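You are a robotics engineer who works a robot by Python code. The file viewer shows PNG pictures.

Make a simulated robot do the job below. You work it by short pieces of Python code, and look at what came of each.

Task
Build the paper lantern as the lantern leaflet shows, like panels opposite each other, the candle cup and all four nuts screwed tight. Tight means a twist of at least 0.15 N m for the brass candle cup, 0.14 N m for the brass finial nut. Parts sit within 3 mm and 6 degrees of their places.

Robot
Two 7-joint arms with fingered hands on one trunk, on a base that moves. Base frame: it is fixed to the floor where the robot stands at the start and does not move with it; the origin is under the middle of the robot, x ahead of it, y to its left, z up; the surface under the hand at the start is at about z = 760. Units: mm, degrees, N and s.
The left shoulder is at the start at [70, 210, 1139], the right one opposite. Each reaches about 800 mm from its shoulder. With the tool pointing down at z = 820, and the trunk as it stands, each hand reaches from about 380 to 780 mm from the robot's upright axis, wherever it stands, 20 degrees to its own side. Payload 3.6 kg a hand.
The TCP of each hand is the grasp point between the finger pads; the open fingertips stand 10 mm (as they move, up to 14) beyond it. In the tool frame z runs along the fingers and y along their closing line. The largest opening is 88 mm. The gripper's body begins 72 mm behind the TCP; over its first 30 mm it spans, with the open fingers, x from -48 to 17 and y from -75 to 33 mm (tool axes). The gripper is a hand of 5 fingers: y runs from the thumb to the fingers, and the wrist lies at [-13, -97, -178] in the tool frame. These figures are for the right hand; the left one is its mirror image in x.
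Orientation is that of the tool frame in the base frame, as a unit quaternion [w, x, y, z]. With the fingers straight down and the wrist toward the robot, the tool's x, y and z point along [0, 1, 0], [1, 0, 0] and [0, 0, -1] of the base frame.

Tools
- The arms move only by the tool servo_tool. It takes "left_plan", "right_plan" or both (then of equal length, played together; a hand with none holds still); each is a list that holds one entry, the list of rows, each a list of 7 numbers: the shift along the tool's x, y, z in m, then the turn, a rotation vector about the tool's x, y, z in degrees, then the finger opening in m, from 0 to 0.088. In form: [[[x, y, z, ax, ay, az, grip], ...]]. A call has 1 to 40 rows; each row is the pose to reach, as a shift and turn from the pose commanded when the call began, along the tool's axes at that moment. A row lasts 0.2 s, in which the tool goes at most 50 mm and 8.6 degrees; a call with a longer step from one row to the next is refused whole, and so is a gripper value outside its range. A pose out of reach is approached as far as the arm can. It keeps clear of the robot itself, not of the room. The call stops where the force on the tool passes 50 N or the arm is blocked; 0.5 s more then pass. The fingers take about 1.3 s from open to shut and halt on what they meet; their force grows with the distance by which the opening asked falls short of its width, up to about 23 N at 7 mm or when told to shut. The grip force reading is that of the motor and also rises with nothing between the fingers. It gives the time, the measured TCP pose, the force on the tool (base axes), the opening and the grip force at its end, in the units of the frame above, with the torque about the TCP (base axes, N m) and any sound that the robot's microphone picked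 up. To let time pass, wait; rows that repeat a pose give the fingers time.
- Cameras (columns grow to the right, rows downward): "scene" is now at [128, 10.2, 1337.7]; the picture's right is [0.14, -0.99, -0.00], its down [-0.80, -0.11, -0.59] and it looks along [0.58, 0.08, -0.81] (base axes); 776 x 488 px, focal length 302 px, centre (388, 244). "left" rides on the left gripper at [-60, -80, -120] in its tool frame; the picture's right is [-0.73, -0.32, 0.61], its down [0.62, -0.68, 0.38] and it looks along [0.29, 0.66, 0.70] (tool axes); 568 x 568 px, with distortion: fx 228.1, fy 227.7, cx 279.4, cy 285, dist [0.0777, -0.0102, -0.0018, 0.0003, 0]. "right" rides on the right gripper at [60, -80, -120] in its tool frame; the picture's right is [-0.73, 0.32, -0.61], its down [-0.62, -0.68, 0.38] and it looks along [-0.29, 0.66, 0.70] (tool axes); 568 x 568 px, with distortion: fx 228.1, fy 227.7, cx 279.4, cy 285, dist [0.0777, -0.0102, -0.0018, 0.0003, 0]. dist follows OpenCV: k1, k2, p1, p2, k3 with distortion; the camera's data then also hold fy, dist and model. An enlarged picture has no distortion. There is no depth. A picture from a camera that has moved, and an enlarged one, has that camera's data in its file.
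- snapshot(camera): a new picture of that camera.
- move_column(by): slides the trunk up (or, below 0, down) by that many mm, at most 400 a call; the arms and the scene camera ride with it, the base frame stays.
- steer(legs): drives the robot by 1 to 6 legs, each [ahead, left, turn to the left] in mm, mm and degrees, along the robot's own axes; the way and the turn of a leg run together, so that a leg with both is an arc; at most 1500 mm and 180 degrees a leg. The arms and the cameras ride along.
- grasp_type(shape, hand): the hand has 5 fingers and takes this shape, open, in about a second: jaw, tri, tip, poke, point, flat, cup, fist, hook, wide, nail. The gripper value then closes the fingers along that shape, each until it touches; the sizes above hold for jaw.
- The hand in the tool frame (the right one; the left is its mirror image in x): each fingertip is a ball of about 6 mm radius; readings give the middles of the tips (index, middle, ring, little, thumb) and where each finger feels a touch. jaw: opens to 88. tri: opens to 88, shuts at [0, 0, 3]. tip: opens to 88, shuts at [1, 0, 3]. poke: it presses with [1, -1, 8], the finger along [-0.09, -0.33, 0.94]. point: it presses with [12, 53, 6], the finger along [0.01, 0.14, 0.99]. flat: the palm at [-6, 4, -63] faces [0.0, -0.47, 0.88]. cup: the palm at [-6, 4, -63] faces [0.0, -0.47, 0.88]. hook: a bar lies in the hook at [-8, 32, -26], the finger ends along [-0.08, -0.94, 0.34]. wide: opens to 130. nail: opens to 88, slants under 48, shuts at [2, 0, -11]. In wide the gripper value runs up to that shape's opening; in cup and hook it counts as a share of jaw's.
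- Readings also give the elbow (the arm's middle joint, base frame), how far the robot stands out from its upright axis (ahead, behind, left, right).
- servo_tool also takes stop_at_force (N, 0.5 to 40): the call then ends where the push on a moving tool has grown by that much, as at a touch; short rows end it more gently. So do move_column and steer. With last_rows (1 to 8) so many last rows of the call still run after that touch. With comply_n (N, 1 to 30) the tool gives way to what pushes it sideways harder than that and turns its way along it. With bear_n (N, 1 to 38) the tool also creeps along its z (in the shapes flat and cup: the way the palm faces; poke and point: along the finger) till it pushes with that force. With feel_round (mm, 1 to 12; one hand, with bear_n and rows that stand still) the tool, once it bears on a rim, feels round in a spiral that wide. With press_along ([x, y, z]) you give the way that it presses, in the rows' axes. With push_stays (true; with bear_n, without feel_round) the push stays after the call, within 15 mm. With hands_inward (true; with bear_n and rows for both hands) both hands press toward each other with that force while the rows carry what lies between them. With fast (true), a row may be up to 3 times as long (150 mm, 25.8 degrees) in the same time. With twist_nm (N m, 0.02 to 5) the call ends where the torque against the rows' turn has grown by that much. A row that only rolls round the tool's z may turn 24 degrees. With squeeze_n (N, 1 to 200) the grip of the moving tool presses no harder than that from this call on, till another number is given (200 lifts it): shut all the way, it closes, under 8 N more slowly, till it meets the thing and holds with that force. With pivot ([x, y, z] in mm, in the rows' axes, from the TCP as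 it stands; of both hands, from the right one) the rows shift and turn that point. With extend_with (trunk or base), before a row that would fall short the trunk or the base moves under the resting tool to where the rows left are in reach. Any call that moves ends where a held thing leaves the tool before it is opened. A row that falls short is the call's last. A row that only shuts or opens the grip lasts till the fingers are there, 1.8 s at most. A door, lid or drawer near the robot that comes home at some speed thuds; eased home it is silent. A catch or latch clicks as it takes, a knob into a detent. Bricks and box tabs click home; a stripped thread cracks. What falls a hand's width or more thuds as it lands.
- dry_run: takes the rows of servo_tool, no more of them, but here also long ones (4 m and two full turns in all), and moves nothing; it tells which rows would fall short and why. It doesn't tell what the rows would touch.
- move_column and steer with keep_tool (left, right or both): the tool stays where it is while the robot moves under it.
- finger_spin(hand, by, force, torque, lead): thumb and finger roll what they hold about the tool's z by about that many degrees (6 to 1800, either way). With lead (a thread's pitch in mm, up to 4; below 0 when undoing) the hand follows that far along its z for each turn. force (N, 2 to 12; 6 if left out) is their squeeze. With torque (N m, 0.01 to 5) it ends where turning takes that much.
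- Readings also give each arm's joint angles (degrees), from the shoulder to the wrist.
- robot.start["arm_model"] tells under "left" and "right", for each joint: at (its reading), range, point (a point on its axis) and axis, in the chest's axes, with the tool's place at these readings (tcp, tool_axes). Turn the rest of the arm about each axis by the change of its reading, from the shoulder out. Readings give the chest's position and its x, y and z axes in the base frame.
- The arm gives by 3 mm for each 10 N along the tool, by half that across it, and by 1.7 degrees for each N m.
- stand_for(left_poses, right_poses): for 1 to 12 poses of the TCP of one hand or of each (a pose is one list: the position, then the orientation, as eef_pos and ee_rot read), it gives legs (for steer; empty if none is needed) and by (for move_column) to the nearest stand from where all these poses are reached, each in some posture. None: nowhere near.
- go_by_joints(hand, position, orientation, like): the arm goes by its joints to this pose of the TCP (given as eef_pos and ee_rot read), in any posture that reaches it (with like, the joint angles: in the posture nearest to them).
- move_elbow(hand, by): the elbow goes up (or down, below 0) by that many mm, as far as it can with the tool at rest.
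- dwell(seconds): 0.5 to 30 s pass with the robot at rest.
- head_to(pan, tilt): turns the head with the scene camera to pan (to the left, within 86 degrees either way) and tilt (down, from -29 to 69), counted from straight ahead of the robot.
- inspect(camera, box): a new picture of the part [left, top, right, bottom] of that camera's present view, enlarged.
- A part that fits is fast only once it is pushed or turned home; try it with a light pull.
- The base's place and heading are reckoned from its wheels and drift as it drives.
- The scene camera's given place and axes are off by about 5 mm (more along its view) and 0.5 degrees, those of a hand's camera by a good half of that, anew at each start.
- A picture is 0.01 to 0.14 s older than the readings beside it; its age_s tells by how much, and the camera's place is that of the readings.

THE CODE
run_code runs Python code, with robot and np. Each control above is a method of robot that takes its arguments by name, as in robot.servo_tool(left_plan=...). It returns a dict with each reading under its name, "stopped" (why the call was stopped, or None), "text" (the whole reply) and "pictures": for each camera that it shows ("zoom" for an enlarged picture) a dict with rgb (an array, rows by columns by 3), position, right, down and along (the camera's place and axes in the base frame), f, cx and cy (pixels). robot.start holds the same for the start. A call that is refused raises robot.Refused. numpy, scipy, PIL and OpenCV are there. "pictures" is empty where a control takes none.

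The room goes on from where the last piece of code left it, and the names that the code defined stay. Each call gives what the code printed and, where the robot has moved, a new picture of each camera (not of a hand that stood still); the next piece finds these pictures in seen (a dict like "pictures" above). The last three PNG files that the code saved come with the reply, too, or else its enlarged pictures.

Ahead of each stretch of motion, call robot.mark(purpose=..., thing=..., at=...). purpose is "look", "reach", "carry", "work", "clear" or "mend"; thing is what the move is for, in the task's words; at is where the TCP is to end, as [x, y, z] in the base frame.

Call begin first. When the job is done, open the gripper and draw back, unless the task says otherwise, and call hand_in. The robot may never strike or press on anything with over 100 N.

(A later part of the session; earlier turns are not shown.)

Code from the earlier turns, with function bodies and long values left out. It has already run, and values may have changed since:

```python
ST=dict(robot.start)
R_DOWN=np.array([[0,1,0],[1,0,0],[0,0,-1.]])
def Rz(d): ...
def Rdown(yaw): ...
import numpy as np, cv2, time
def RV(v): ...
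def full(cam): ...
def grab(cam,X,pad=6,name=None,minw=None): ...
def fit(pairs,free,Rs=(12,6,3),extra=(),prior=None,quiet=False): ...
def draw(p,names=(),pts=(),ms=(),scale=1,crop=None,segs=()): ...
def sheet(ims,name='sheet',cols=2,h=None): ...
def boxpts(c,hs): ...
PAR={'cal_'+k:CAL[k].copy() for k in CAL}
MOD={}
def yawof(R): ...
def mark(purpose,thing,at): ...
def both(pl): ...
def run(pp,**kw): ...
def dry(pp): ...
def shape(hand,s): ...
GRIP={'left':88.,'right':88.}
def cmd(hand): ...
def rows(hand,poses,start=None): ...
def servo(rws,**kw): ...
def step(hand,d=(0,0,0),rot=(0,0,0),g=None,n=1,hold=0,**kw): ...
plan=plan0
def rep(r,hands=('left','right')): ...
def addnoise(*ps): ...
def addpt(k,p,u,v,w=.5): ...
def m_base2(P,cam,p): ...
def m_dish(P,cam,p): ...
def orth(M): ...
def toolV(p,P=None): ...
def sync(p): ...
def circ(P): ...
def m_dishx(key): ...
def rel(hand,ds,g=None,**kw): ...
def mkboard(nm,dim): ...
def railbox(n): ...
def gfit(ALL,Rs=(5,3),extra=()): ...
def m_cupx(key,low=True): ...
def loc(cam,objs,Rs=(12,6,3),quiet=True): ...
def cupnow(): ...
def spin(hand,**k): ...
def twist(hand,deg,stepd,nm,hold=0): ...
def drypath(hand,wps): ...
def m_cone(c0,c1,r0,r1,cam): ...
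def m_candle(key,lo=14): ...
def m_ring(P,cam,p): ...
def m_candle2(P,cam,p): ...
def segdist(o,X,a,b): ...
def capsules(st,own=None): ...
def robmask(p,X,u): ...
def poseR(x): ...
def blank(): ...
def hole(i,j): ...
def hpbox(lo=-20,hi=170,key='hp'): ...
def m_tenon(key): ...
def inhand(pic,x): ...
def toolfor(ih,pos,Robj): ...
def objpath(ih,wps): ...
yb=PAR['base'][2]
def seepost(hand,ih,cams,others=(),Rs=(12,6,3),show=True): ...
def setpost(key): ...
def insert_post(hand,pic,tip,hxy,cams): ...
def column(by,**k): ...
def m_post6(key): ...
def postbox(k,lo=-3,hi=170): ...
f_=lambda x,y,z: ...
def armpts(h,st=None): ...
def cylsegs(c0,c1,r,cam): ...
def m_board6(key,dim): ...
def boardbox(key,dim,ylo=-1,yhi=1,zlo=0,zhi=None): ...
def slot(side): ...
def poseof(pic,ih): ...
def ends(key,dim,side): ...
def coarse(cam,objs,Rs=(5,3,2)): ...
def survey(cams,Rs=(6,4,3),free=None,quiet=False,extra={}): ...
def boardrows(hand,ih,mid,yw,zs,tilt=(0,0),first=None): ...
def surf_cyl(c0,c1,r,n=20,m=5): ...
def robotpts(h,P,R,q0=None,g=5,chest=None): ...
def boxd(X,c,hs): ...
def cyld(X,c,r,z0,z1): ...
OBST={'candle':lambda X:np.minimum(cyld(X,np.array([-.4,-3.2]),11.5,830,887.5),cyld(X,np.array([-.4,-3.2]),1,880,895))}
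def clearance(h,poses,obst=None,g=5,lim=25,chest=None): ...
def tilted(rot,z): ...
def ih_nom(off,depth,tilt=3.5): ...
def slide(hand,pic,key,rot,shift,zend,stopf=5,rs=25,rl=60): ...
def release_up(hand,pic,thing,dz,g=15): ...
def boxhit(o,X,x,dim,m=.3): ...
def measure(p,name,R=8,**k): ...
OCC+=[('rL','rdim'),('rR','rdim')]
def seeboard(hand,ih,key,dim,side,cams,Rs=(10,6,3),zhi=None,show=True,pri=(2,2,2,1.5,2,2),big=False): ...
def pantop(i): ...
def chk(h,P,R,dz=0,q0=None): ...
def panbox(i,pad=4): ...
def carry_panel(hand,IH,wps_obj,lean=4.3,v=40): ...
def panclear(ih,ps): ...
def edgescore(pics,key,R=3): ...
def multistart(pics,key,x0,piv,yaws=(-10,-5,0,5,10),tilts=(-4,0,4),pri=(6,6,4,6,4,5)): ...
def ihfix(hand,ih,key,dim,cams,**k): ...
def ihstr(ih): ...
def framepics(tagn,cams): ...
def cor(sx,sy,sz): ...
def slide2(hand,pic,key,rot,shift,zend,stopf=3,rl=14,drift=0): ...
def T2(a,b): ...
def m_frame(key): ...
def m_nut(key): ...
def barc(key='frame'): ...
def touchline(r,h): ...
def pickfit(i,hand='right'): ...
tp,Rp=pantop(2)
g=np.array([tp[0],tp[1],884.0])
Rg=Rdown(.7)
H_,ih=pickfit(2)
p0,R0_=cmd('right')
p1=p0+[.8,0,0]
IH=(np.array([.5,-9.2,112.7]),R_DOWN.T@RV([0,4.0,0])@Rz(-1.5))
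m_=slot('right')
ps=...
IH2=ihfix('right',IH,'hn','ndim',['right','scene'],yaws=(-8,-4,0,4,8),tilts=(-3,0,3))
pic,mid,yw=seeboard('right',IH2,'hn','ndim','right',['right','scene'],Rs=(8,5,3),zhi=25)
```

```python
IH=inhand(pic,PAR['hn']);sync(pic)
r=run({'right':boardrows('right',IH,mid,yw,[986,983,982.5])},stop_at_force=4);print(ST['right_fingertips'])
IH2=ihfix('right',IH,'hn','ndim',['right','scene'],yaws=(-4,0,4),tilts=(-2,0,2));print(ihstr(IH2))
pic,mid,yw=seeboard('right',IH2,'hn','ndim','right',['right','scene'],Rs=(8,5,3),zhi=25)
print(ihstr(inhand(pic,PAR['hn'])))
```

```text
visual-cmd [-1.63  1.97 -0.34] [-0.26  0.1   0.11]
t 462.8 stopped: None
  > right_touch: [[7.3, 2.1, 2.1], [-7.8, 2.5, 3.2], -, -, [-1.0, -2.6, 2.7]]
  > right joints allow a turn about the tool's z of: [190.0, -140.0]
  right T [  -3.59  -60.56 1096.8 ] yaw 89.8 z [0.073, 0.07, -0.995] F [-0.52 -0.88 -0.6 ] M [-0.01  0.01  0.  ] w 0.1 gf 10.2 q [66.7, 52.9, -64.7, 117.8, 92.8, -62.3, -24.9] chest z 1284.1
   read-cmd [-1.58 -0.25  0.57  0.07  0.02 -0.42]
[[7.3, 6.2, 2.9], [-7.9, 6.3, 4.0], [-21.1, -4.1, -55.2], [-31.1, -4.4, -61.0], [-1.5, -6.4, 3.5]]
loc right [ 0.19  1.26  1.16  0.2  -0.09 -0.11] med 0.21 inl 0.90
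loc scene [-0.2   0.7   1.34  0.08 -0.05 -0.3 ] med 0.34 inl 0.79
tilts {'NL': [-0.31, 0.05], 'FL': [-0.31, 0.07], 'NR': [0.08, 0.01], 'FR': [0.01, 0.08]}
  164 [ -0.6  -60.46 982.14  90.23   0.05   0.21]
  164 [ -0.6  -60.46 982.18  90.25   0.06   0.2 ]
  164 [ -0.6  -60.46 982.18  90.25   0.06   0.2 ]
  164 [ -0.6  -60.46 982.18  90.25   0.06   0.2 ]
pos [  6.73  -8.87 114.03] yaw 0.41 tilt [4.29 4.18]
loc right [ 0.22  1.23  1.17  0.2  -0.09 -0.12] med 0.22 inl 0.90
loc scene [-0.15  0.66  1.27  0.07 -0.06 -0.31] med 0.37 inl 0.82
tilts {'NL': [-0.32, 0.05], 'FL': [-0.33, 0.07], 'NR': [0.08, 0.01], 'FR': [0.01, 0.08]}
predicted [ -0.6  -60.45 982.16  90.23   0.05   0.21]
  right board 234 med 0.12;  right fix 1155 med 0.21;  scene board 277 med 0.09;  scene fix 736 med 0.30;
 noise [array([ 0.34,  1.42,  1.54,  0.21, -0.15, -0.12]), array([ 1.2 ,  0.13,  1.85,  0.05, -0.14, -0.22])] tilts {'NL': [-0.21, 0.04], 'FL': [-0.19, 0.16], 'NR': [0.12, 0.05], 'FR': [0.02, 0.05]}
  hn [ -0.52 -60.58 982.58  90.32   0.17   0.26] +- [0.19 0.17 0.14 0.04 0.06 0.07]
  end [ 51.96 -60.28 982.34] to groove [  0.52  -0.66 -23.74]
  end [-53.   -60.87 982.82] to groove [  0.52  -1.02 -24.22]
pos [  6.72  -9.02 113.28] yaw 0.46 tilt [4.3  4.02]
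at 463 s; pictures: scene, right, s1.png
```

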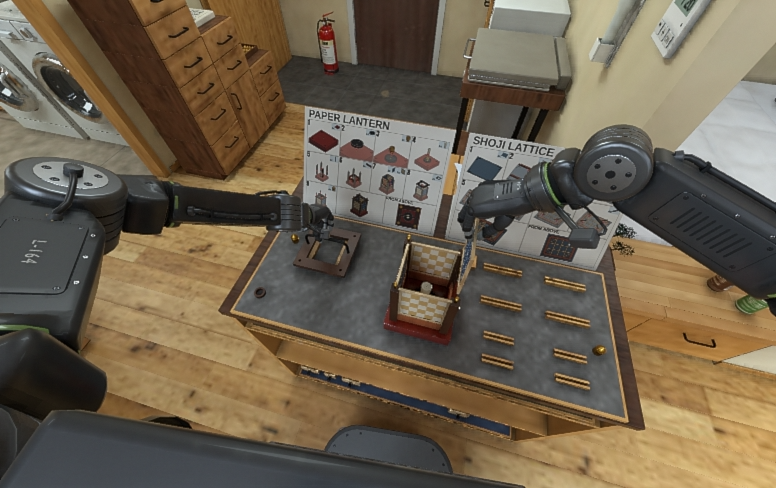

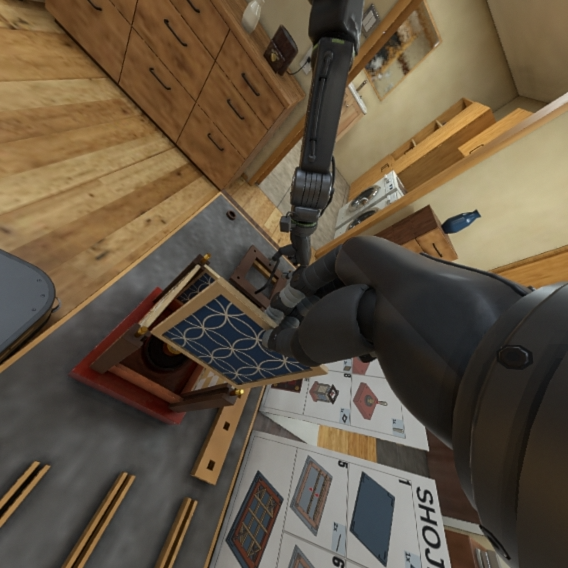

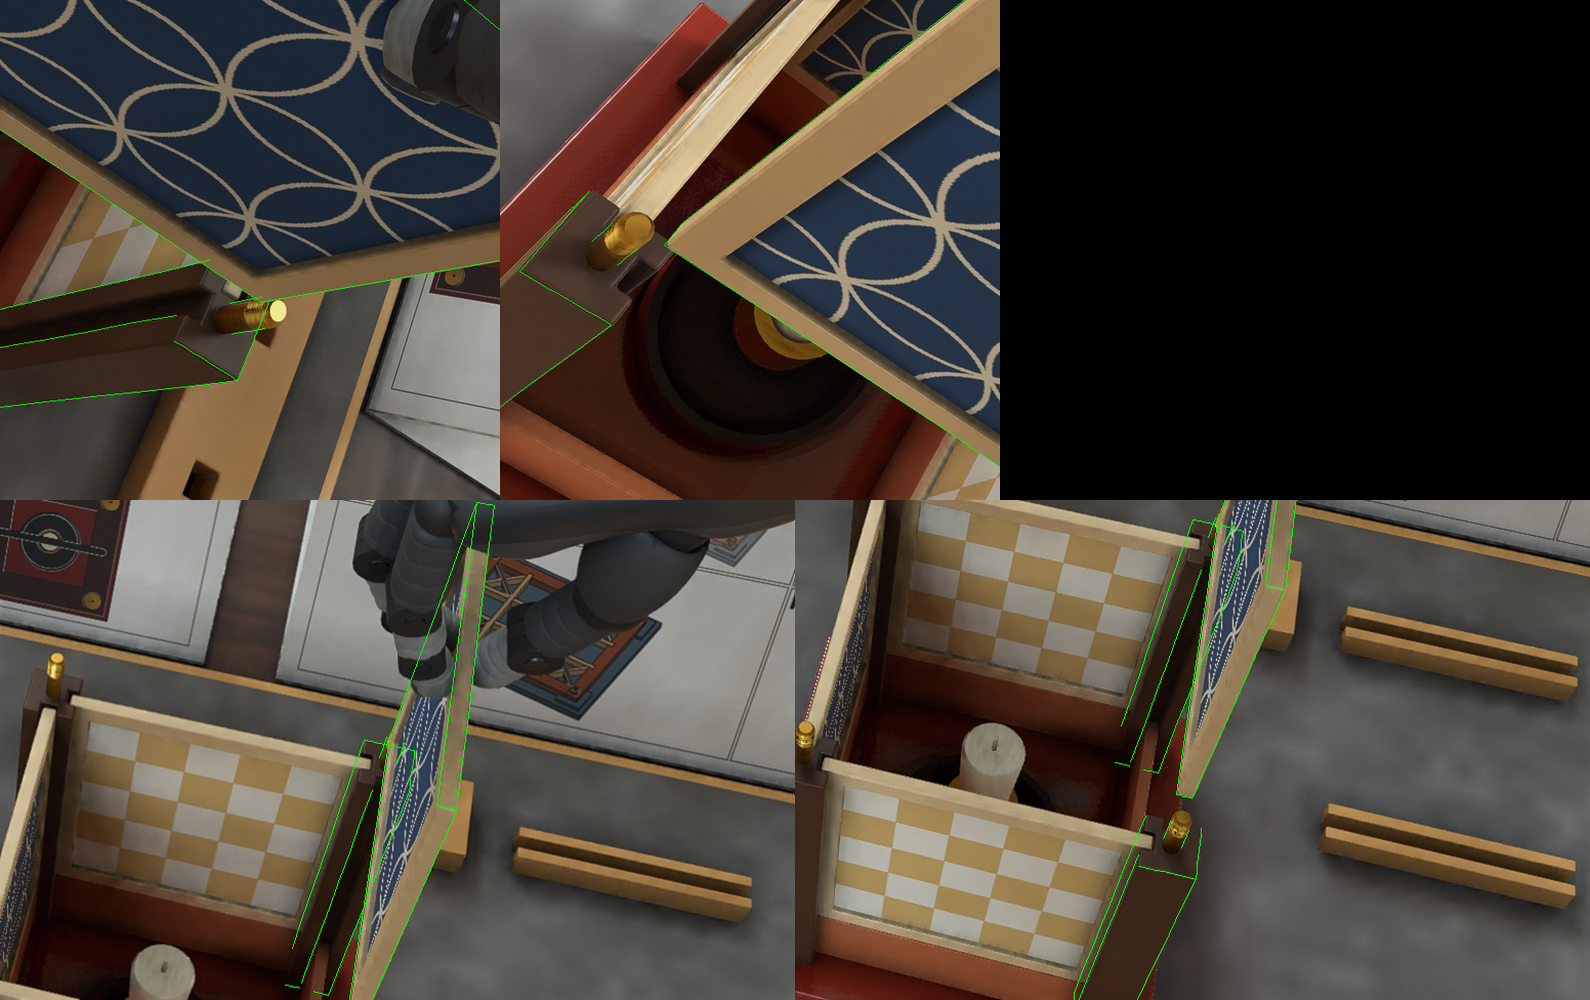

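```python
IH=inhand(pic,PAR['hn']);sync(pic)
r=run({'right':boardrows('right',IH,mid,yw,[977,969,963.5,962])},stop_at_force=4);print(ST['right_fingertips'])
IH2=ihfix('right',IH,'hn','ndim',['right','scene'],yaws=(-4,0,4),tilts=(-2,0,2));print(ihstr(IH2))
pic,mid,yw=seeboard('right',IH2,'hn','ndim','right',['right','scene'],Rs=(8,5,3),zhi=25)
print(ihstr(inhand(pic,PAR['hn'])))
```

```text
visual-cmd [0.2  0.45 0.18] [ 0.19  0.15 -0.03]
t 464.2 stopped: None
  > right_touch: [[6.5, 1.9, 3.2], [-7.8, 1.7, 2.6], -, -, [-0.7, -3.1, 3.2]]
  > right joints allow a turn about the tool's z of: [190.0, -140.0]
  right T [  -2.04  -61.86 1076.6 ] yaw 90.5 z [0.08, 0.067, -0.994] F [-0.17 -0.47 -0.6 ] M [-0.02  0.02  0.  ] w 0.1 gf 9.9 q [64.4, 52.9, -65.7, 117.4, 90.8, -60.7, -26.7] chest z 1284.1
   read-cmd [-0.22 -1.5   0.78 -0.17 -0.32  0.08]
[[7.3, 6.2, 2.9], [-7.9, 6.3, 4.0], [-21.1, -4.1, -55.2], [-31.1, -4.4, -61.0], [-0.2, -7.4, 2.8]]
loc right [ 0.06  0.15  0.85  0.15 -0.14  0.02] med 0.21 inl 0.92
loc scene [ 0.21  0.68  1.38  0.08 -0.09 -0.3 ] med 0.39 inl 0.81
tilts {'NL': [-0.27, 0.06], 'FL': [-0.3, 0.08], 'NR': [0.1, 0.02], 'FR': [-0.05, 0.02]}
  173 [  0.84 -61.37 962.7   88.93   0.1   -0.48]
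  173 [  0.84 -61.37 962.7   88.93   0.1   -0.48]
  173 [  0.84 -61.37 962.7   88.93   0.1   -0.48]
  173 [  0.84 -61.37 962.7   88.93   0.1   -0.48]
pos [  6.8   -8.76 113.06] yaw -1.44 tilt [4.09 3.7 ]
loc right [ 0.    0.1   0.72  0.15 -0.12  0.01] med 0.21 inl 0.91
loc scene [ 0.19  0.64  1.28  0.08 -0.09 -0.31] med 0.39 inl 0.83
tilts {'NL': [-0.27, 0.04], 'FL': [-0.3, 0.06], 'NR': [0.1, -0.0], 'FR': [-0.05, 0.03]}
predicted [  0.79 -61.42 962.78  88.93   0.11  -0.5 ]
  right board 225 med 0.12;  right fix 1121 med 0.20;  scene board 275 med 0.09;  scene fix 697 med 0.33;
 noise [array([ 0.34,  0.34,  0.93,  0.16, -0.18,  0.05]), array([ 0.69, -0.17,  1.9 ,  0.02, -0.12, -0.25])] tilts {'NL': [-0.25, 0.09], 'FL': [-0.24, 0.09], 'NR': [0.11, 0.07], 'FR': [-0.02, 0.05]}
  hn [  0.98 -61.41 962.86  88.92   0.14  -0.39] +- [0.18 0.15 0.13 0.04 0.06 0.07]
  end [ 53.45 -62.4  963.22] to groove [-0.94  1.56 -4.62]
  end [-51.49 -60.42 962.51] to groove [-0.96 -1.44 -3.91]
pos [  6.77  -8.75 112.87] yaw -1.45 tilt [4.13 3.65]
at 464 s; pictures: scene, right, s1.png
```

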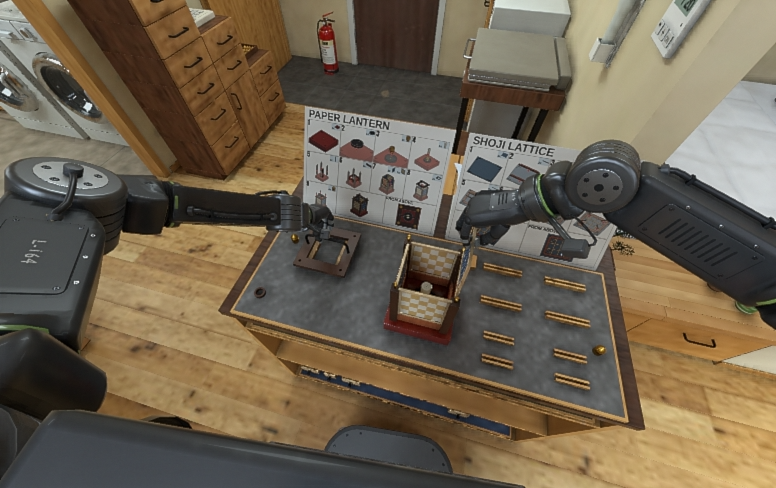

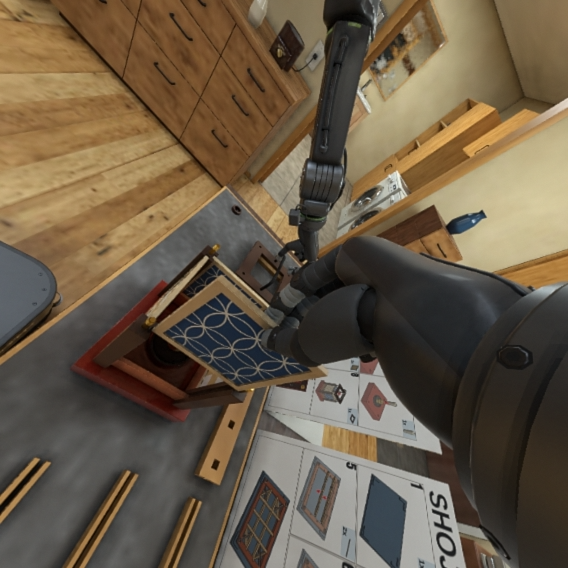

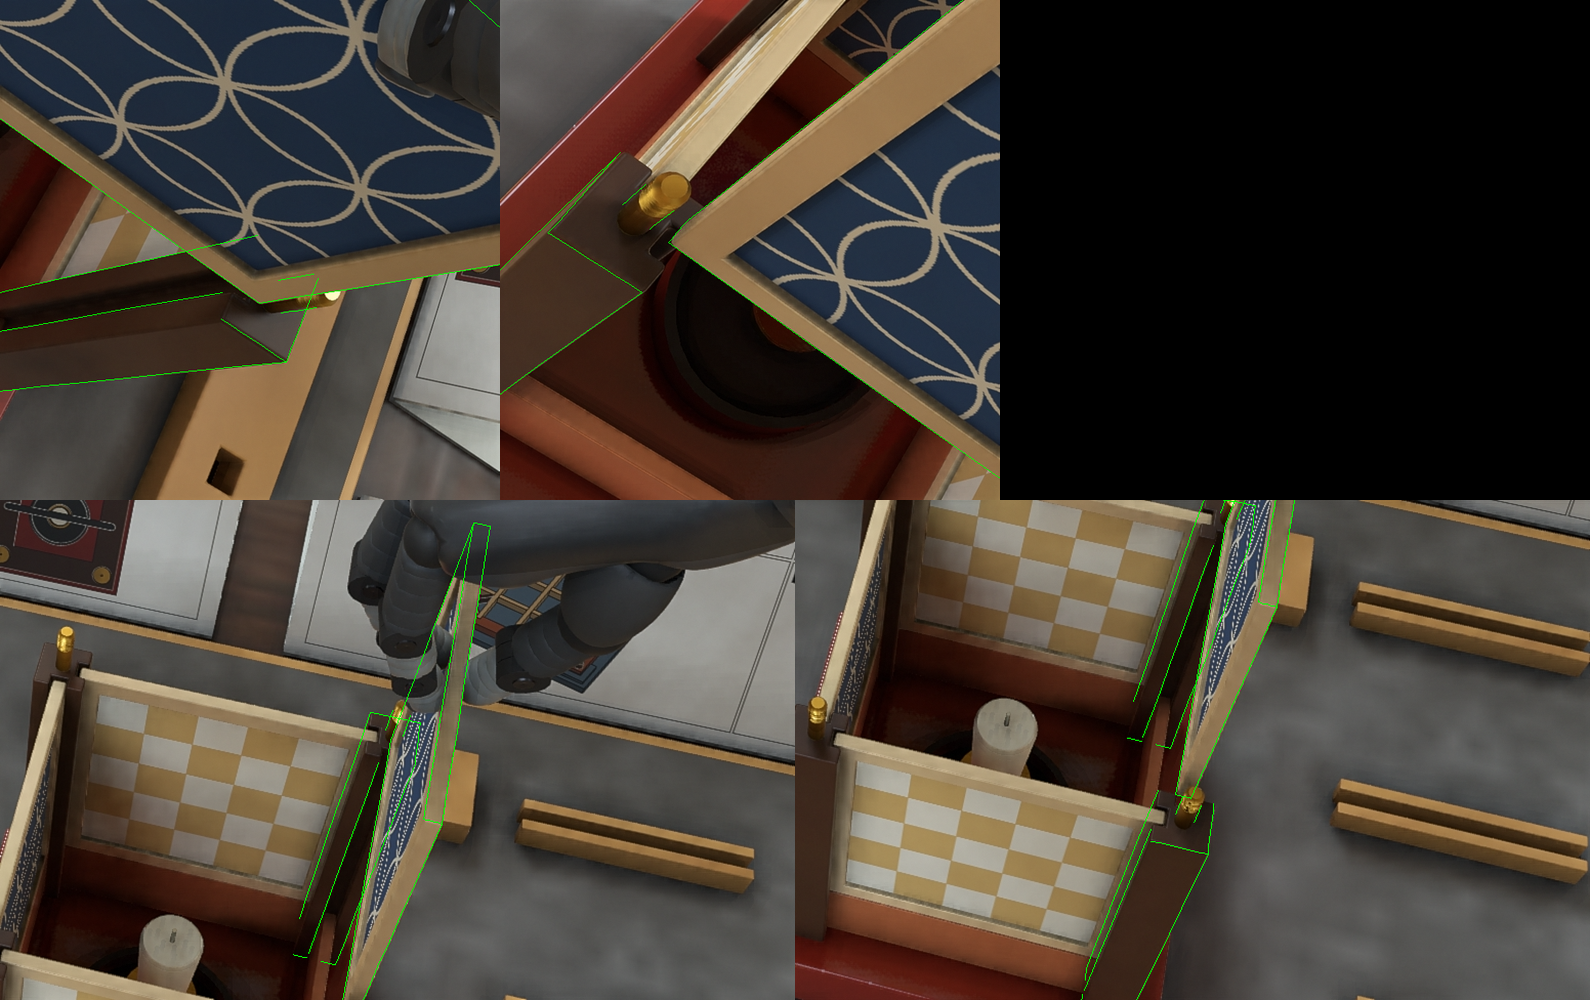

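```python
IH=inhand(pic,PAR['hn']);sync(pic)
r=run({'right':boardrows('right',IH,mid,yw,[961.5,961,958.5,955,951])},stop_at_force=3);print(ST['right_fingertips'])
IH2=ihfix('right',IH,'hn','ndim',['right','scene'],yaws=(-4,0,4),tilts=(-2,0,2));print(ihstr(IH2))
pic,mid,yw=seeboard('right',IH2,'hn','ndim','right',['right','scene'],Rs=(8,5,3),zhi=25)
print(ihstr(inhand(pic,PAR['hn'])))
```

```text
visual-cmd [0.62 0.21 0.43] [-0.23 -0.22  0.29]
t 465.8 stopped: None
  > right_touch: [[7.3, 2.4, 2.9], [-8.6, 1.6, 3.1], -, -, [-0.2, -2.6, 1.7]]
  > right joints allow a turn about the tool's z of: [190.0, -140.0]
  right T [  -1.72  -61.55 1063.8 ] yaw 91.9 z [0.071, 0.064, -0.995] F [-0.03 -0.09 -0.1 ] M [-0.01 -0.01  0.01] w 0.1 gf 9.9 q [63.2, 52.4, -66.2, 116.1, 91.4, -60.5, -29.6] chest z 1284.1
   read-cmd [-0.3  -1.69 -0.6  -0.11 -0.04 -0.34]
[[7.3, 6.2, 2.9], [-7.9, 6.3, 4.0], [-21.1, -4.1, -55.2], [-31.1, -4.4, -61.0], [-0.2, -7.4, 2.8]]
loc right [ 0.63 -0.31  0.83  0.09 -0.12 -0.08] med 0.17 inl 0.92
loc scene [ 0.54  0.41  1.08  0.08 -0.11 -0.26] med 0.40 inl 0.84
tilts {'NL': [-0.28, 0.02], 'FL': [-0.25, 0.13], 'NR': [0.09, 0.03], 'FR': [0.02, -0.09]}
  170 [ -0.54 -61.57 950.82  90.31   0.19  -0.06]
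  170 [ -0.53 -61.57 950.82  90.32   0.18  -0.07]
  170 [ -0.53 -61.57 950.82  90.32   0.18  -0.07]
  170 [ -0.53 -61.57 950.82  90.32   0.18  -0.07]
pos [  6.68  -8.51 112.85] yaw -1.44 tilt [4.02 3.49]
loc right [ 0.73 -0.15  1.22  0.07 -0.16 -0.02] med 0.20 inl 0.91
loc scene [ 0.76  0.54  1.36  0.09 -0.11 -0.22] med 0.36 inl 0.85
tilts {'NL': [-0.22, 0.09], 'FL': [-0.2, 0.14], 'NR': [0.09, 0.02], 'FR': [0.06, -0.14]}
predicted [ -0.43 -61.48 950.47  90.28   0.17   0.  ]
  right board 226 med 0.13;  right fix 1163 med 0.18;  scene board 278 med 0.15;  scene fix 698 med 0.32;
 noise [array([ 0.71, -0.  ,  0.87,  0.13, -0.13, -0.1 ]), array([ 0.67,  0.26,  1.73,  0.07, -0.1 , -0.22])] tilts {'NL': [-0.24, 0.06], 'FL': [-0.21, 0.13], 'NR': [0.12, -0.0], 'FR': [0.04, -0.03]}
  hn [ -0.36 -61.52 950.74  90.3    0.23  -0.01] +- [0.16 0.14 0.13 0.05 0.06 0.07]
  end [ 52.12 -61.24 950.75] to groove [0.18 0.25 7.85]
  end [-52.84 -61.79 950.73] to groove [ 0.18 -0.12  7.87]
pos [  6.67  -8.42 112.85] yaw -1.50 tilt [4.06 3.46]
at 466 s; pictures: scene, right, s1.png
```

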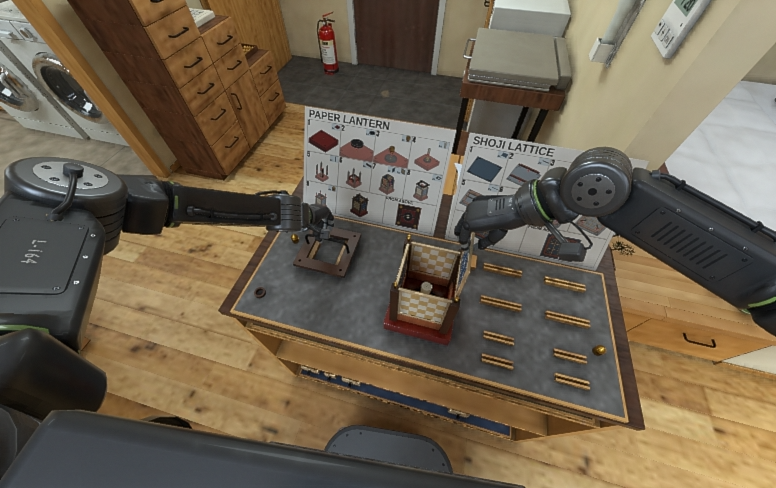

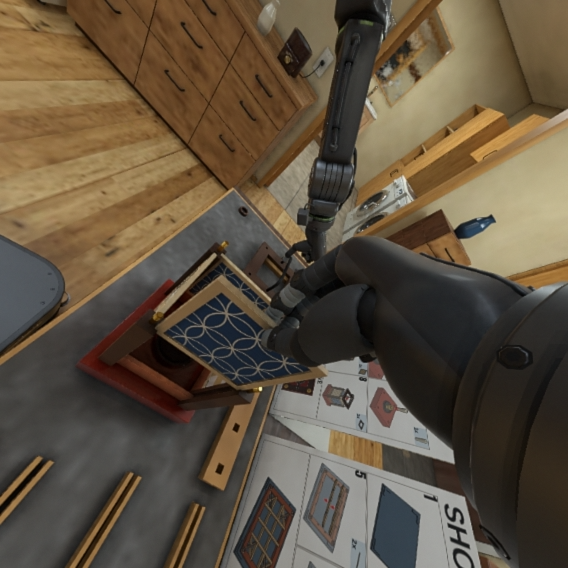

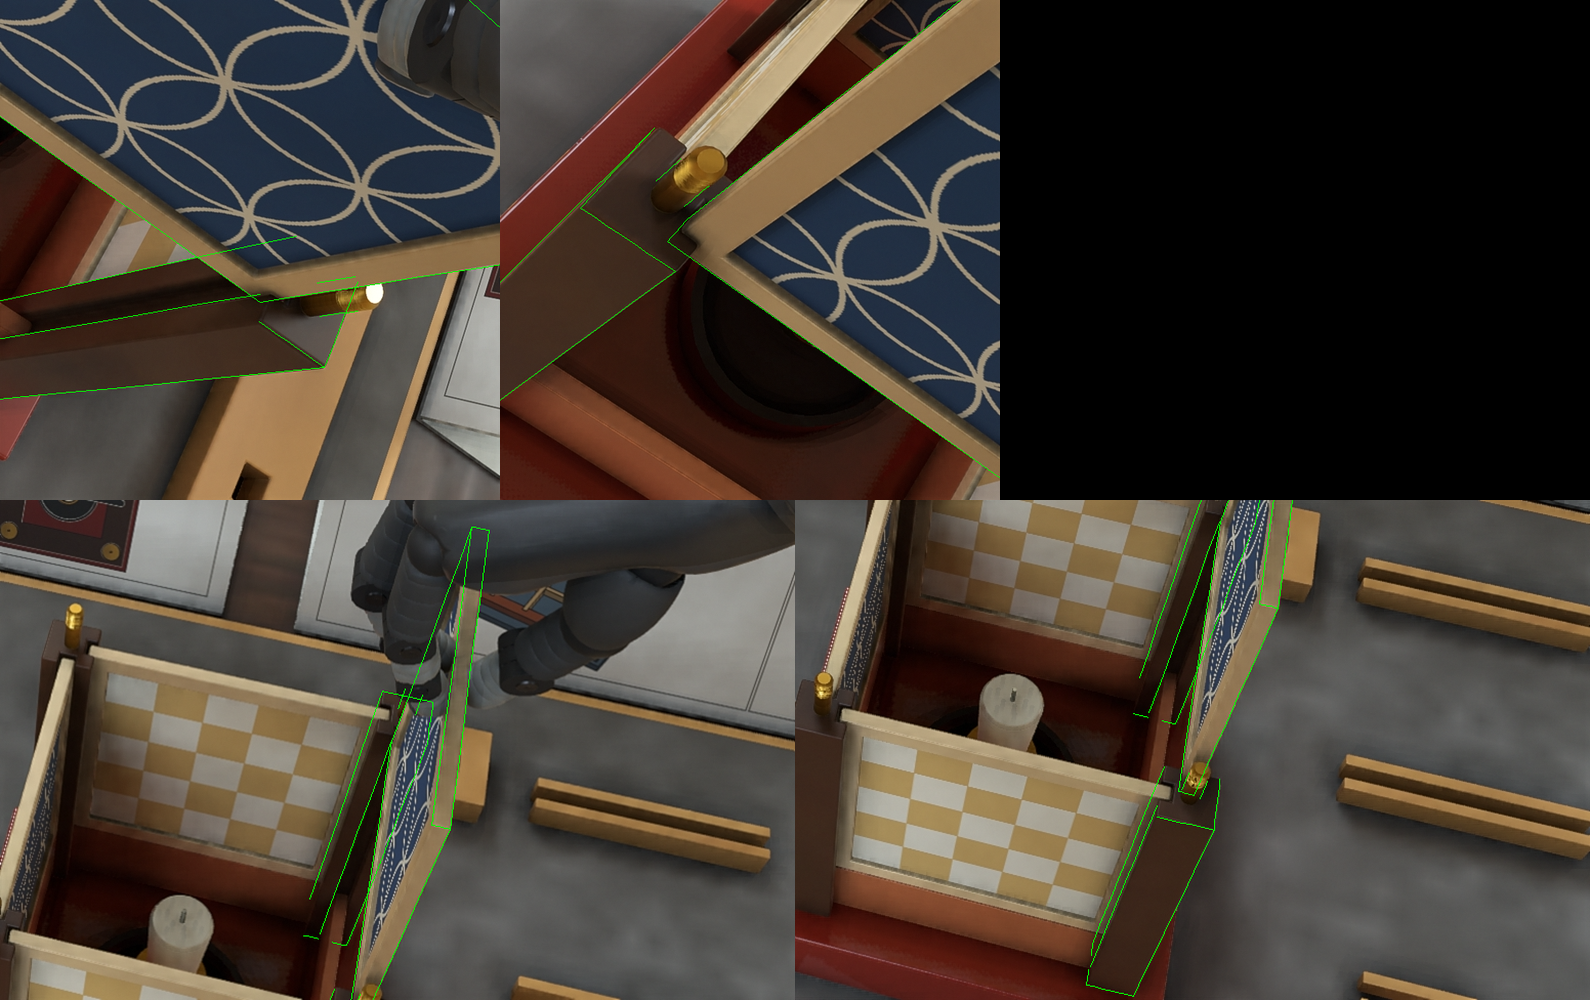

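```python
IH=inhand(pic,PAR['hn'])
r=slide2('right',pic,'hn',[-.2,0,0],[.1,1.3,0],845,stopf=3.5);print(ST['right_fingertips'])
IH2=ihfix('right',IH,'hn','ndim',['right','scene'],yaws=(-3,0,3),tilts=(0,));print(ihstr(IH2))
pic,mid,yw=seeboard('right',IH2,'hn','ndim','right',['right','scene'],Rs=(8,5,3),show=False)
E=[grab('right',boardbox('hn','ndim',-1,-.4,90,115),pad=8),grab('right',boardbox('hn','ndim',.4,1,90,115),pad=8),grab('right',boardbox('hn','ndim',-1,1,-10,10),pad=8),grab('scene',boxpts([0,-3,900],[70,70,80]),pad=5)]
sheet([draw(p,['hn']) for p in E],'s1',h=480)
```

```text
visual-cmd [-0.37 -0.56 -0.31] [ 0.04  0.05 -0.22]
t 470.5 stopped: None
  > right_touch: [[6.9, 2.5, 3.3], [-6.8, 1.8, 4.0], -, -, [-1.3, -2.1, 3.3]]
  > right joints allow a turn about the tool's z of: [80.0, -160.0]
  right T [ -3.14 -60.19 959.  ] yaw 91.9 z [0.071, 0.064, -0.995] F [-0.02 -0.95  1.3 ] M [-0.02 -0.    0.01] w 0.1 gf 10.0 q [52.4, 50.0, -71.6, 109.2, 84.1, -50.2, -37.7] chest z 1286.3
   read-cmd [-1.45 -1.08  0.66  0.05 -0.08 -0.12]
[[7.3, 6.2, 2.9], [-7.9, 6.4, 3.3], [-21.1, -4.1, -55.2], [-31.1, -4.4, -61.0], [-1.3, -7.4, 3.2]]
loc right [-0.7   1.19  1.62  0.09 -0.21 -0.09] med 0.33 inl 0.86
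loc scene [ 0.03  0.74  1.19  0.07 -0.07 -0.24] med 0.35 inl 0.82
tilts {'NL': [-0.27, 0.02], 'FL': [-0.21, -0.12], 'NR': [-0.0, -0.32], 'FR': [-0.25, -0.03]}
  110 [ -1.09 -60.78 844.47  90.86  -0.1   -0.38]
  110 [ -1.06 -60.78 844.47  90.87  -0.11  -0.4 ]
  110 [ -1.06 -60.78 844.46  90.87  -0.11  -0.4 ]
pos [  6.14  -9.21 113.16] yaw -0.97 tilt [3.64 3.81]
loc right [-1.    0.99  1.83  0.04 -0.16 -0.03] med 0.28 inl 0.88
loc scene [ 0.46  0.48  1.33  0.04 -0.12 -0.32] med 0.38 inl 0.83
tilts {'NL': [-0.24, 0.02], 'FL': [-0.27, -0.11], 'NR': [-0.02, -0.48], 'FR': [-0.28, -0.08]}
predicted [ -1.26 -60.61 844.24  90.78  -0.08  -0.38]
  right board 200 med 0.11;  right fix 824 med 0.31;  scene board 138 med 0.28;  scene fix 586 med 0.32;
 noise [array([-0.76,  1.49,  1.94,  0.06, -0.24,  0.02]), array([ 2.66,  1.07,  2.23,  0.11, -0.27, -0.25])] tilts {'NL': [-0.02, 0.15], 'FL': [-0.1, -0.05], 'NR': [0.11, -0.4], 'FR': [-0.12, 0.02]}
  hn [ -1.19 -60.91 844.29  90.86  -0.03  -0.25] +- [0.13 0.06 0.11 0.06 0.07 0.09]
  end [ 51.28 -60.12 844.52] to groove [  0.57  -0.48 114.08]
  end [-53.67 -61.69 844.06] to groove [  0.57  -0.15 114.54]
at 471 s; pictures: scene, right, s1.png
```

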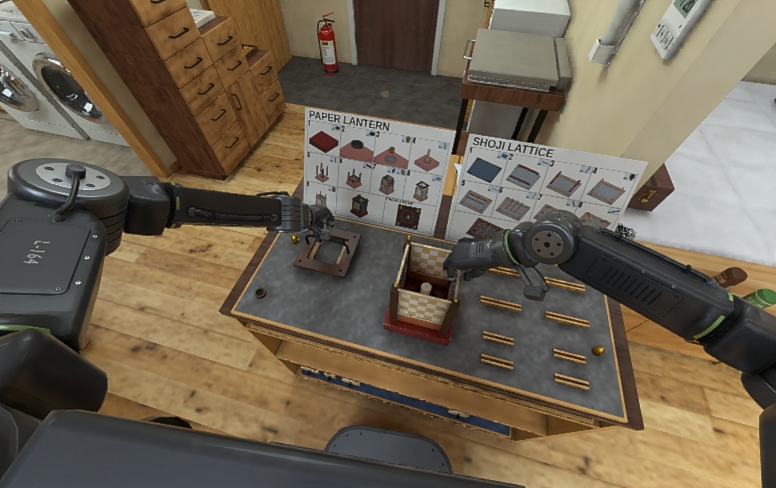

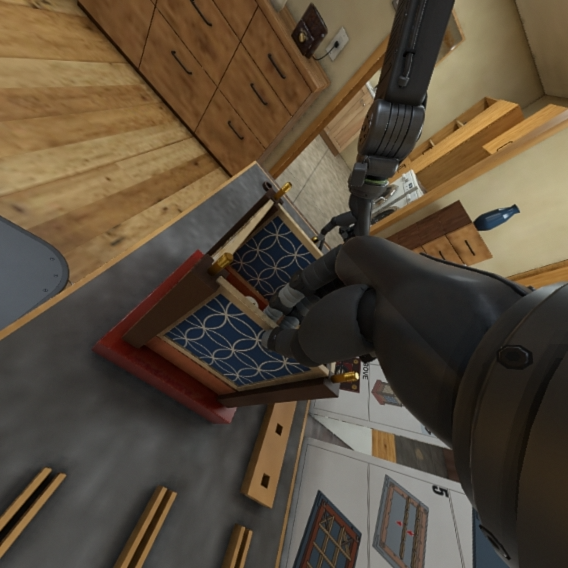

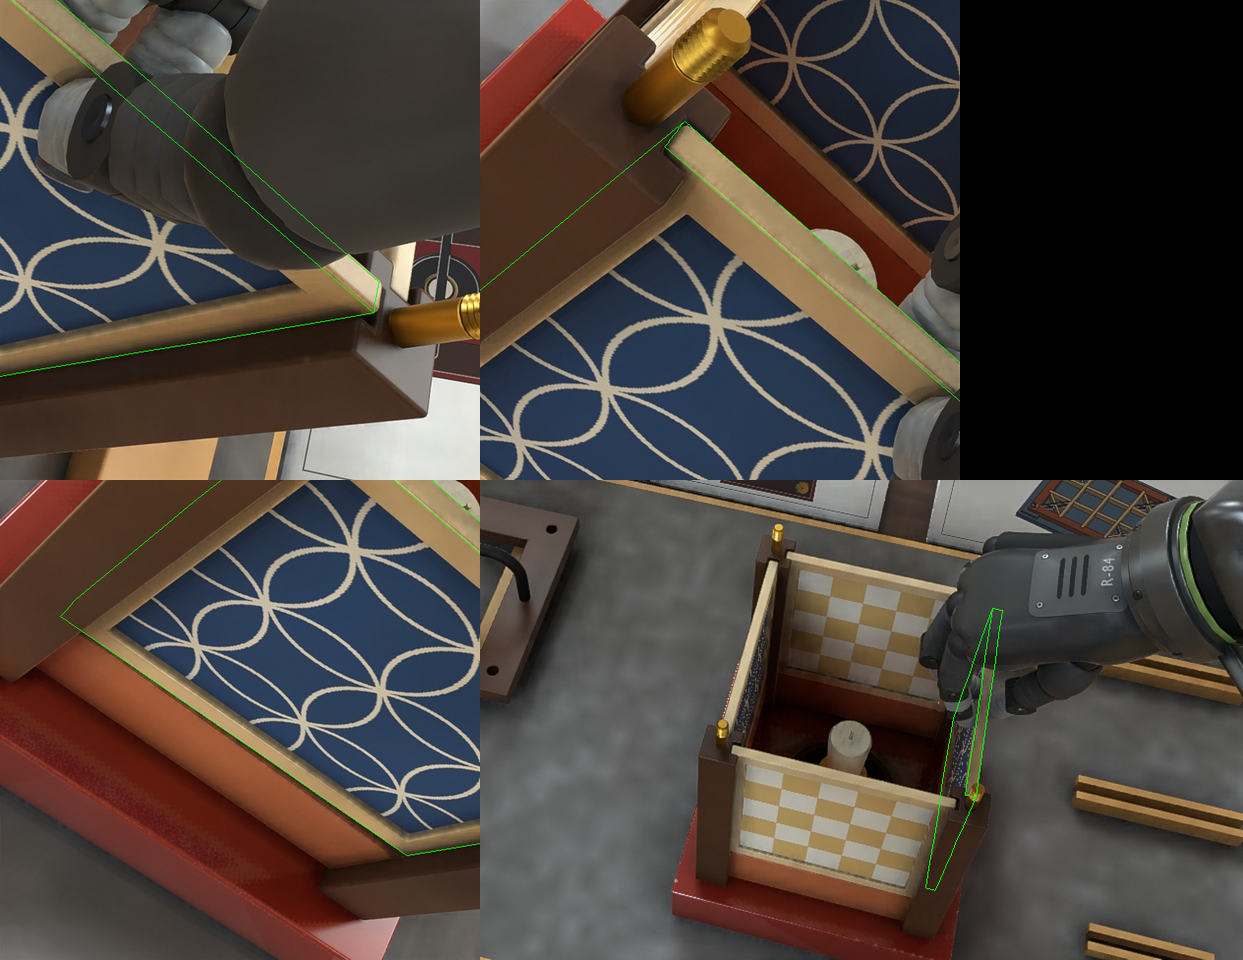

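```python
p0,R0_=cmd('right');p1=p0+[0,0,-1.4]
r=run({'right':[(p0+[0,0,-.8],R0_,0),(p1,R0_,0)]},stop_at_force=2.5)
p1,R0_=cmd('right');mark('clear','blue panel',p1+[0,0,50]);GRIP['right']=16
r=run({'right':[(p1,R0_,16),(p1+[0,0,8],R0_,16),(p1+[0,0,26],R0_,16)]})
PAR['pR']=np.r_[slot('right')[:2],842.4,90+yb,0,0];MOD['pR']=m_board6('pR','ndim');OCC.append(('pR','ndim'))
def sdbox(c,hs,yaw=0):
    c=np.array(c,float);hs=np.array(hs,float);R=Rz(yaw)
    def f(X):
        q=np.abs((X-c)@R)-hs;return np.linalg.norm(np.maximum(q,0),axis=1)+np.minimum(q.max(1),0)
    return f
C0=np.array([-.53,-3.09])
OB2=dict(OBST);OB2.pop('candle')
OB2['body']=sdbox([*C0,884],[60.6,60.6,74.6],yb);OB2['base']=sdbox([*C0,790.4],[78,78,18.8],yb);OB2['rack']=sdbox([166,-20,780],[18,100,9]);OB2['table']=sdbox([40,0,700],[300,600,71.6])
nB=PAR['nB'][:3]
for y in(90,96,102,108):
    P=nB+[0,0,17];print(y,chk('right',P,Rdown(y)),chk('right',P,Rdown(y),-60));clearance('right',[(P+[0,0,z],Rdown(y)) for z in(200,150,100,60,30,0)],obst=OB2,g=32)
print(robot.start.get('text','')[:0]);print(ST['right_fingertips'])
```

```text
t 471.4 stopped: None
  > right_touch: [[6.3, 2.3, 2.6], [-7.4, 1.5, 3.3], -, -, [-1.1, -3.0, 3.2]]
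  > right joints allow a turn about the tool's z of: [80.0, -160.0]
  right T [ -4.01 -59.03 957.9 ] yaw 91.9 z [0.071, 0.064, -0.995] F [0.35 0.09 0.7 ] M [-0.02  0.02  0.05] w 0.3 gf 10.0 q [52.3, 49.9, -71.7, 109.0, 84.0, -50.1, -37.8] chest z 1286.3
   read-cmd [-2.31  0.08  0.96  0.05 -0.08 -0.12]
t 473.5 stopped: None
  > right joints allow a turn about the tool's z of: [80.0, -160.0]
  right T [ -2.97 -59.4  982.7 ] yaw 91.9 z [0.071, 0.064, -0.995] F [0.67 0.08 0.6 ] M [ 0.01 -0.03  0.01] w 15.9 gf 0.1 q [54.5, 50.7, -70.2, 111.4, 85.0, -52.7, -35.4] chest z 1286.3
   read-cmd [-1.28 -0.29 -0.24  0.05 -0.08 -0.12]
90 (20, [50.0, 15.0, -70.0, 40.0, 98.0, -52.0, -79.0]) (20, [53.0, 23.0, -72.0, 58.0, 94.0, -54.0, -65.0])
ik [ 50.  15. -69.  40.  97. -52. -79.] 0.2 {'thumb-table': 10, 'fingers-table': 10, 'fingers-base': 11, 'flange-FR': 14, 'block-FR': 16, 'thumb-base': 17, 'palm-FR': 18, 'flange-body': 22, 'fingers-body': 24, 'thumb-FR': 24, 'block-body': 24, 'palm-body': 25}
96 (20, [52.0, 11.0, -70.0, 33.0, 101.0, -56.0, -88.0]) (20, [54.0, 21.0, -72.0, 54.0, 97.0, -58.0, -73.0])
ik [ 51.  11. -69.  33. 100. -57. -88.] 0.0 {'fingers-base': 7, 'thumb-table': 10, 'fingers-table': 11, 'flange-FR': 19, 'thumb-base': 20, 'fingers-body': 20, 'palm-FR': 20, 'block-FR': 21, 'palm-body': 22}
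102 (20, [55.0, 7.0, -73.0, 22.0, 107.0, -61.0, -99.0]) (20, [57.0, 19.0, -74.0, 49.0, 102.0, -61.0, -81.0])
ik [  54.    6.  -69.   21.  103.  -62. -100.] 0.1 {'fingers-base': 4, 'thumb-table': 10, 'fingers-table': 11, 'fingers-body': 16, 'palm-body': 19, 'thumb-base': 23, 'palm-FR': 23, 'flange-FR': 24}
108 (-1, None) (20, [62.0, 17.0, -88.0, 43.0, 117.0, -61.0, -91.0])
ik [  57.   -2.  -68.    4.  105.  -68. -113.] 7.9 {'fingers-base': 1, 'thumb-table': 10, 'fingers-table': 10, 'fingers-body': 12, 'palm-body': 16}

[[7.4, 13.9, 2.6], [-6.9, 14.2, 3.6], [-21.0, -5.9, -45.7], [-29.8, -7.2, -52.2], [0.2, -13.9, 2.7]]
at 473 s; pictures: scene, right
```

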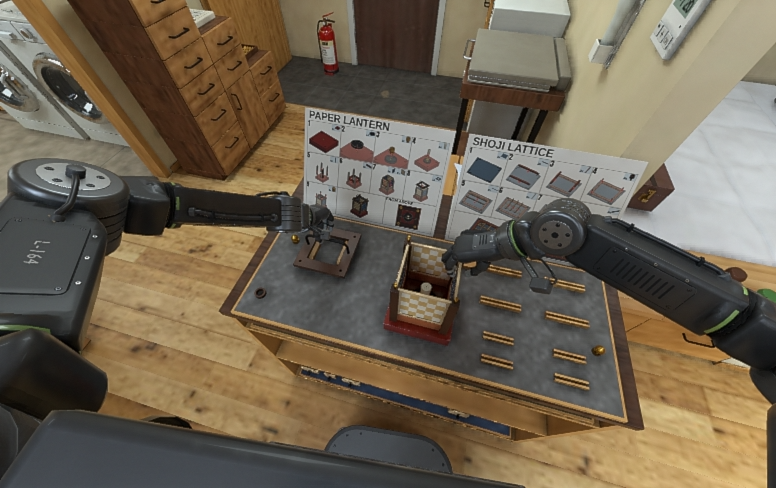

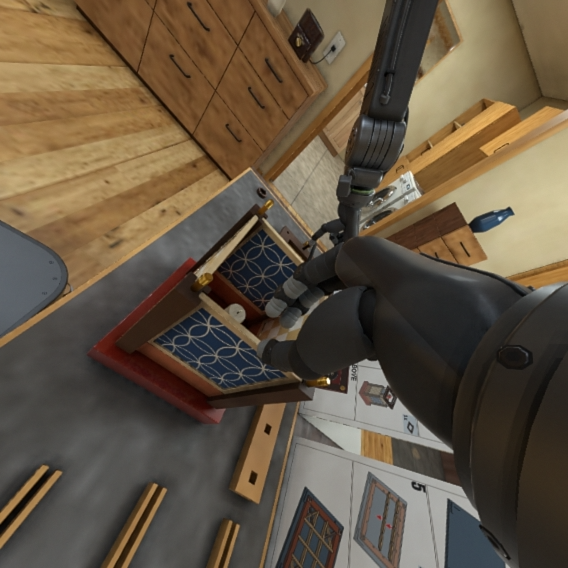

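```python
mark('reach','finial nut',nB+[0,0,17])
r=shape('right','tip')
p0,R0_=cmd('right');hv=nB+[1,0,52]
ps=plan('right',[(p0+[8,0,24],None,70),([108,-36,1008],91,40),([108,-30,930],91,34),(hv,91,34)],v=42,rnd=22)
clearance('right',[(p,R) for p,R,g in ps],obst=OB2,g=34);print([(np.round(p).tolist(),round(g)) for p,R,g in ps]);rr=dry({'right':ps})
```

```text
t 474.4 stopped: None
  right T [ -2.78 -59.15 982.8 ] yaw 91.9 z [0.071, 0.064, -0.995] F [0.58 0.43 0.1 ] M [-0.01 -0.03 -0.04] w 79.9 gf 0.2 q [54.5, 50.7, -70.2, 111.4, 85.1, -52.7, -35.4] chest z 1286.3
[[0.5, 46.9, 3.1], [-6.4, -2.8, -36.9], [-21.0, -5.9, -45.7], [-29.8, -7.2, -52.2], [-0.2, -48.3, 1.6]]
ik [ 52.  20. -70.  51.  96. -54. -72.] 0.0 {'fingers-base': 15, 'flange-FR': 16, 'palm-FR': 20, 'thumb-base': 21, 'block-FR': 22, 'flange-body': 23, 'fingers-body': 24}
[([5.0, -58.0, 993.0], 78), ([33.0, -53.0, 1006.0], 62), ([73.0, -44.0, 1007.0], 50), ([102.0, -36.0, 996.0], 39), ([108.0, -32.0, 960.0], 36), ([107.0, -30.0, 918.0], 34), ([106.0, -29.0, 876.0], 34), ([105.0, -28.0, 838.0], 34), ([104.0, -28.0, 824.0], 34)]
dry: every row is in reach
right fingertips at the last pose, as now bent (base frame): [[545.0, 49.0, 823.0], [570.0, 4.0, 863.0], [584.0, 6.0, 871.0], [592.0, 8.0, 877.0], [579.0, -42.0, 824.0]]
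at 474 s; pictures: scene, right
```

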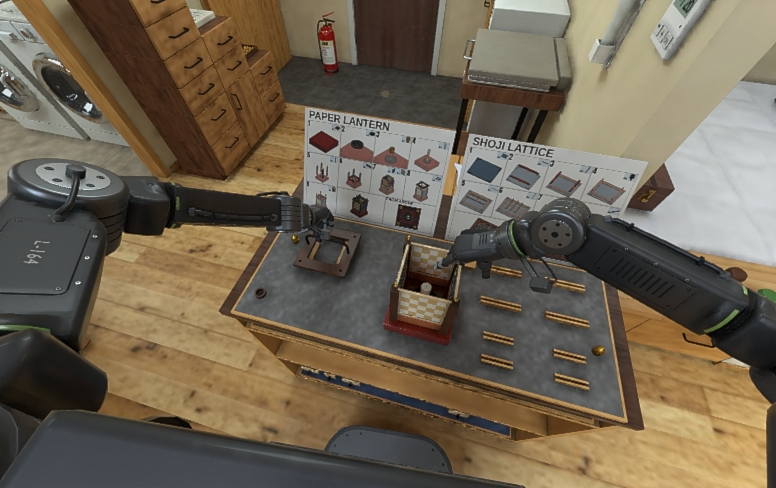

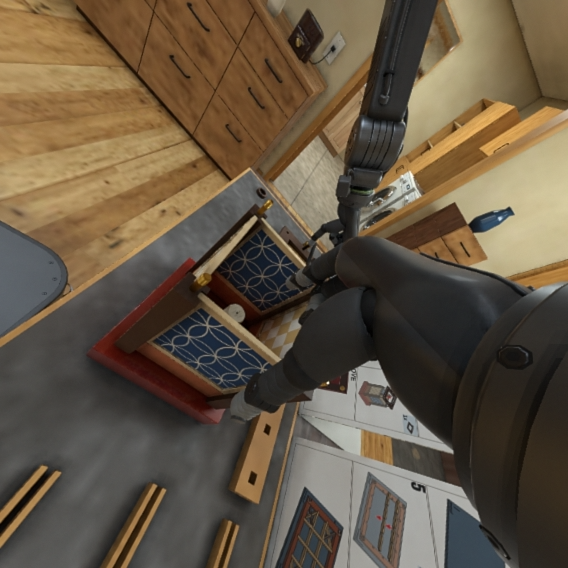

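```python
r=run({'right':ps});print(ST['right_fingertips'])
def nutfit(hand,key,fix=()):
    F=full(hand);nk=addnoise(F)[0];p=grab(hand,boxpts(PAR[key][:3]+[0,0,15],[14,14,19]),pad=10);prs=[]
    if fix:
        L=loc(hand,list(fix),Rs=(14,8,4))
    best=[];x0=PAR[key].copy()
    for du in(-3,0,3):
        for dv in(-3,0,3):
            PAR[key]=x0+[du,dv,0,0,0];fit([(p,key)],{key:[0,1]},Rs=(16,8,4),quiet=True);best.append((edgescore([p],key),PAR[key].copy()))
    best.sort(key=lambda t:-t[0]);PAR[key]=best[0][1];P,R=toolV(p)
    print('nut',PAR[key],'score',[round(b[0]) for b in best],'tool',P,'in tool',R.T@(PAR[key][:3]-P))
    sheet([draw(p,[key])]+([draw(L[k],[k]) for k in L] if fix else []),'s1',cols=3,h=500);return p
pn=nutfit('right','nB',fix=['FR','base'])
```

```text
t 476.9 stopped: None
  > right joints allow a turn about the tool's z of: [110.0, -20.0]
  right T [103.74 -29.56 824.  ] yaw 90.8 z [0.0, 0.0, -1.0] F [0.17 0.47 0.9 ] M [ 0.03 -0.02  0.03] w 35.1 gf 0.1 q [50.5, 20.4, -68.5, 52.5, 93.4, -54.0, -70.4] chest z 1287.3
   read-cmd [-0.29 -1.53  0.4   0.    0.   -0.25]
[[0.3, 22.6, 3.4], [-6.7, -3.0, -38.8], [-20.3, -4.8, -46.5], [-29.8, -7.2, -52.2], [1.0, -23.9, 3.3]]
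loc right [ 0.86  1.09 -0.26  0.05 -0.01 -0.04] +- [0.29 0.19 0.5  0.06 0.07 0.06] med 0.59 inl 0.69
nut [102.54 -27.74 771.6    0.     0.  ] score [34, 30, 18, 15, 14, 8, 7, 7, 7] tool [103.9  -29.16 824.61] in tool [ 1.47  1.39 53.01]
at 477 s; pictures: scene, right, s1.png
```

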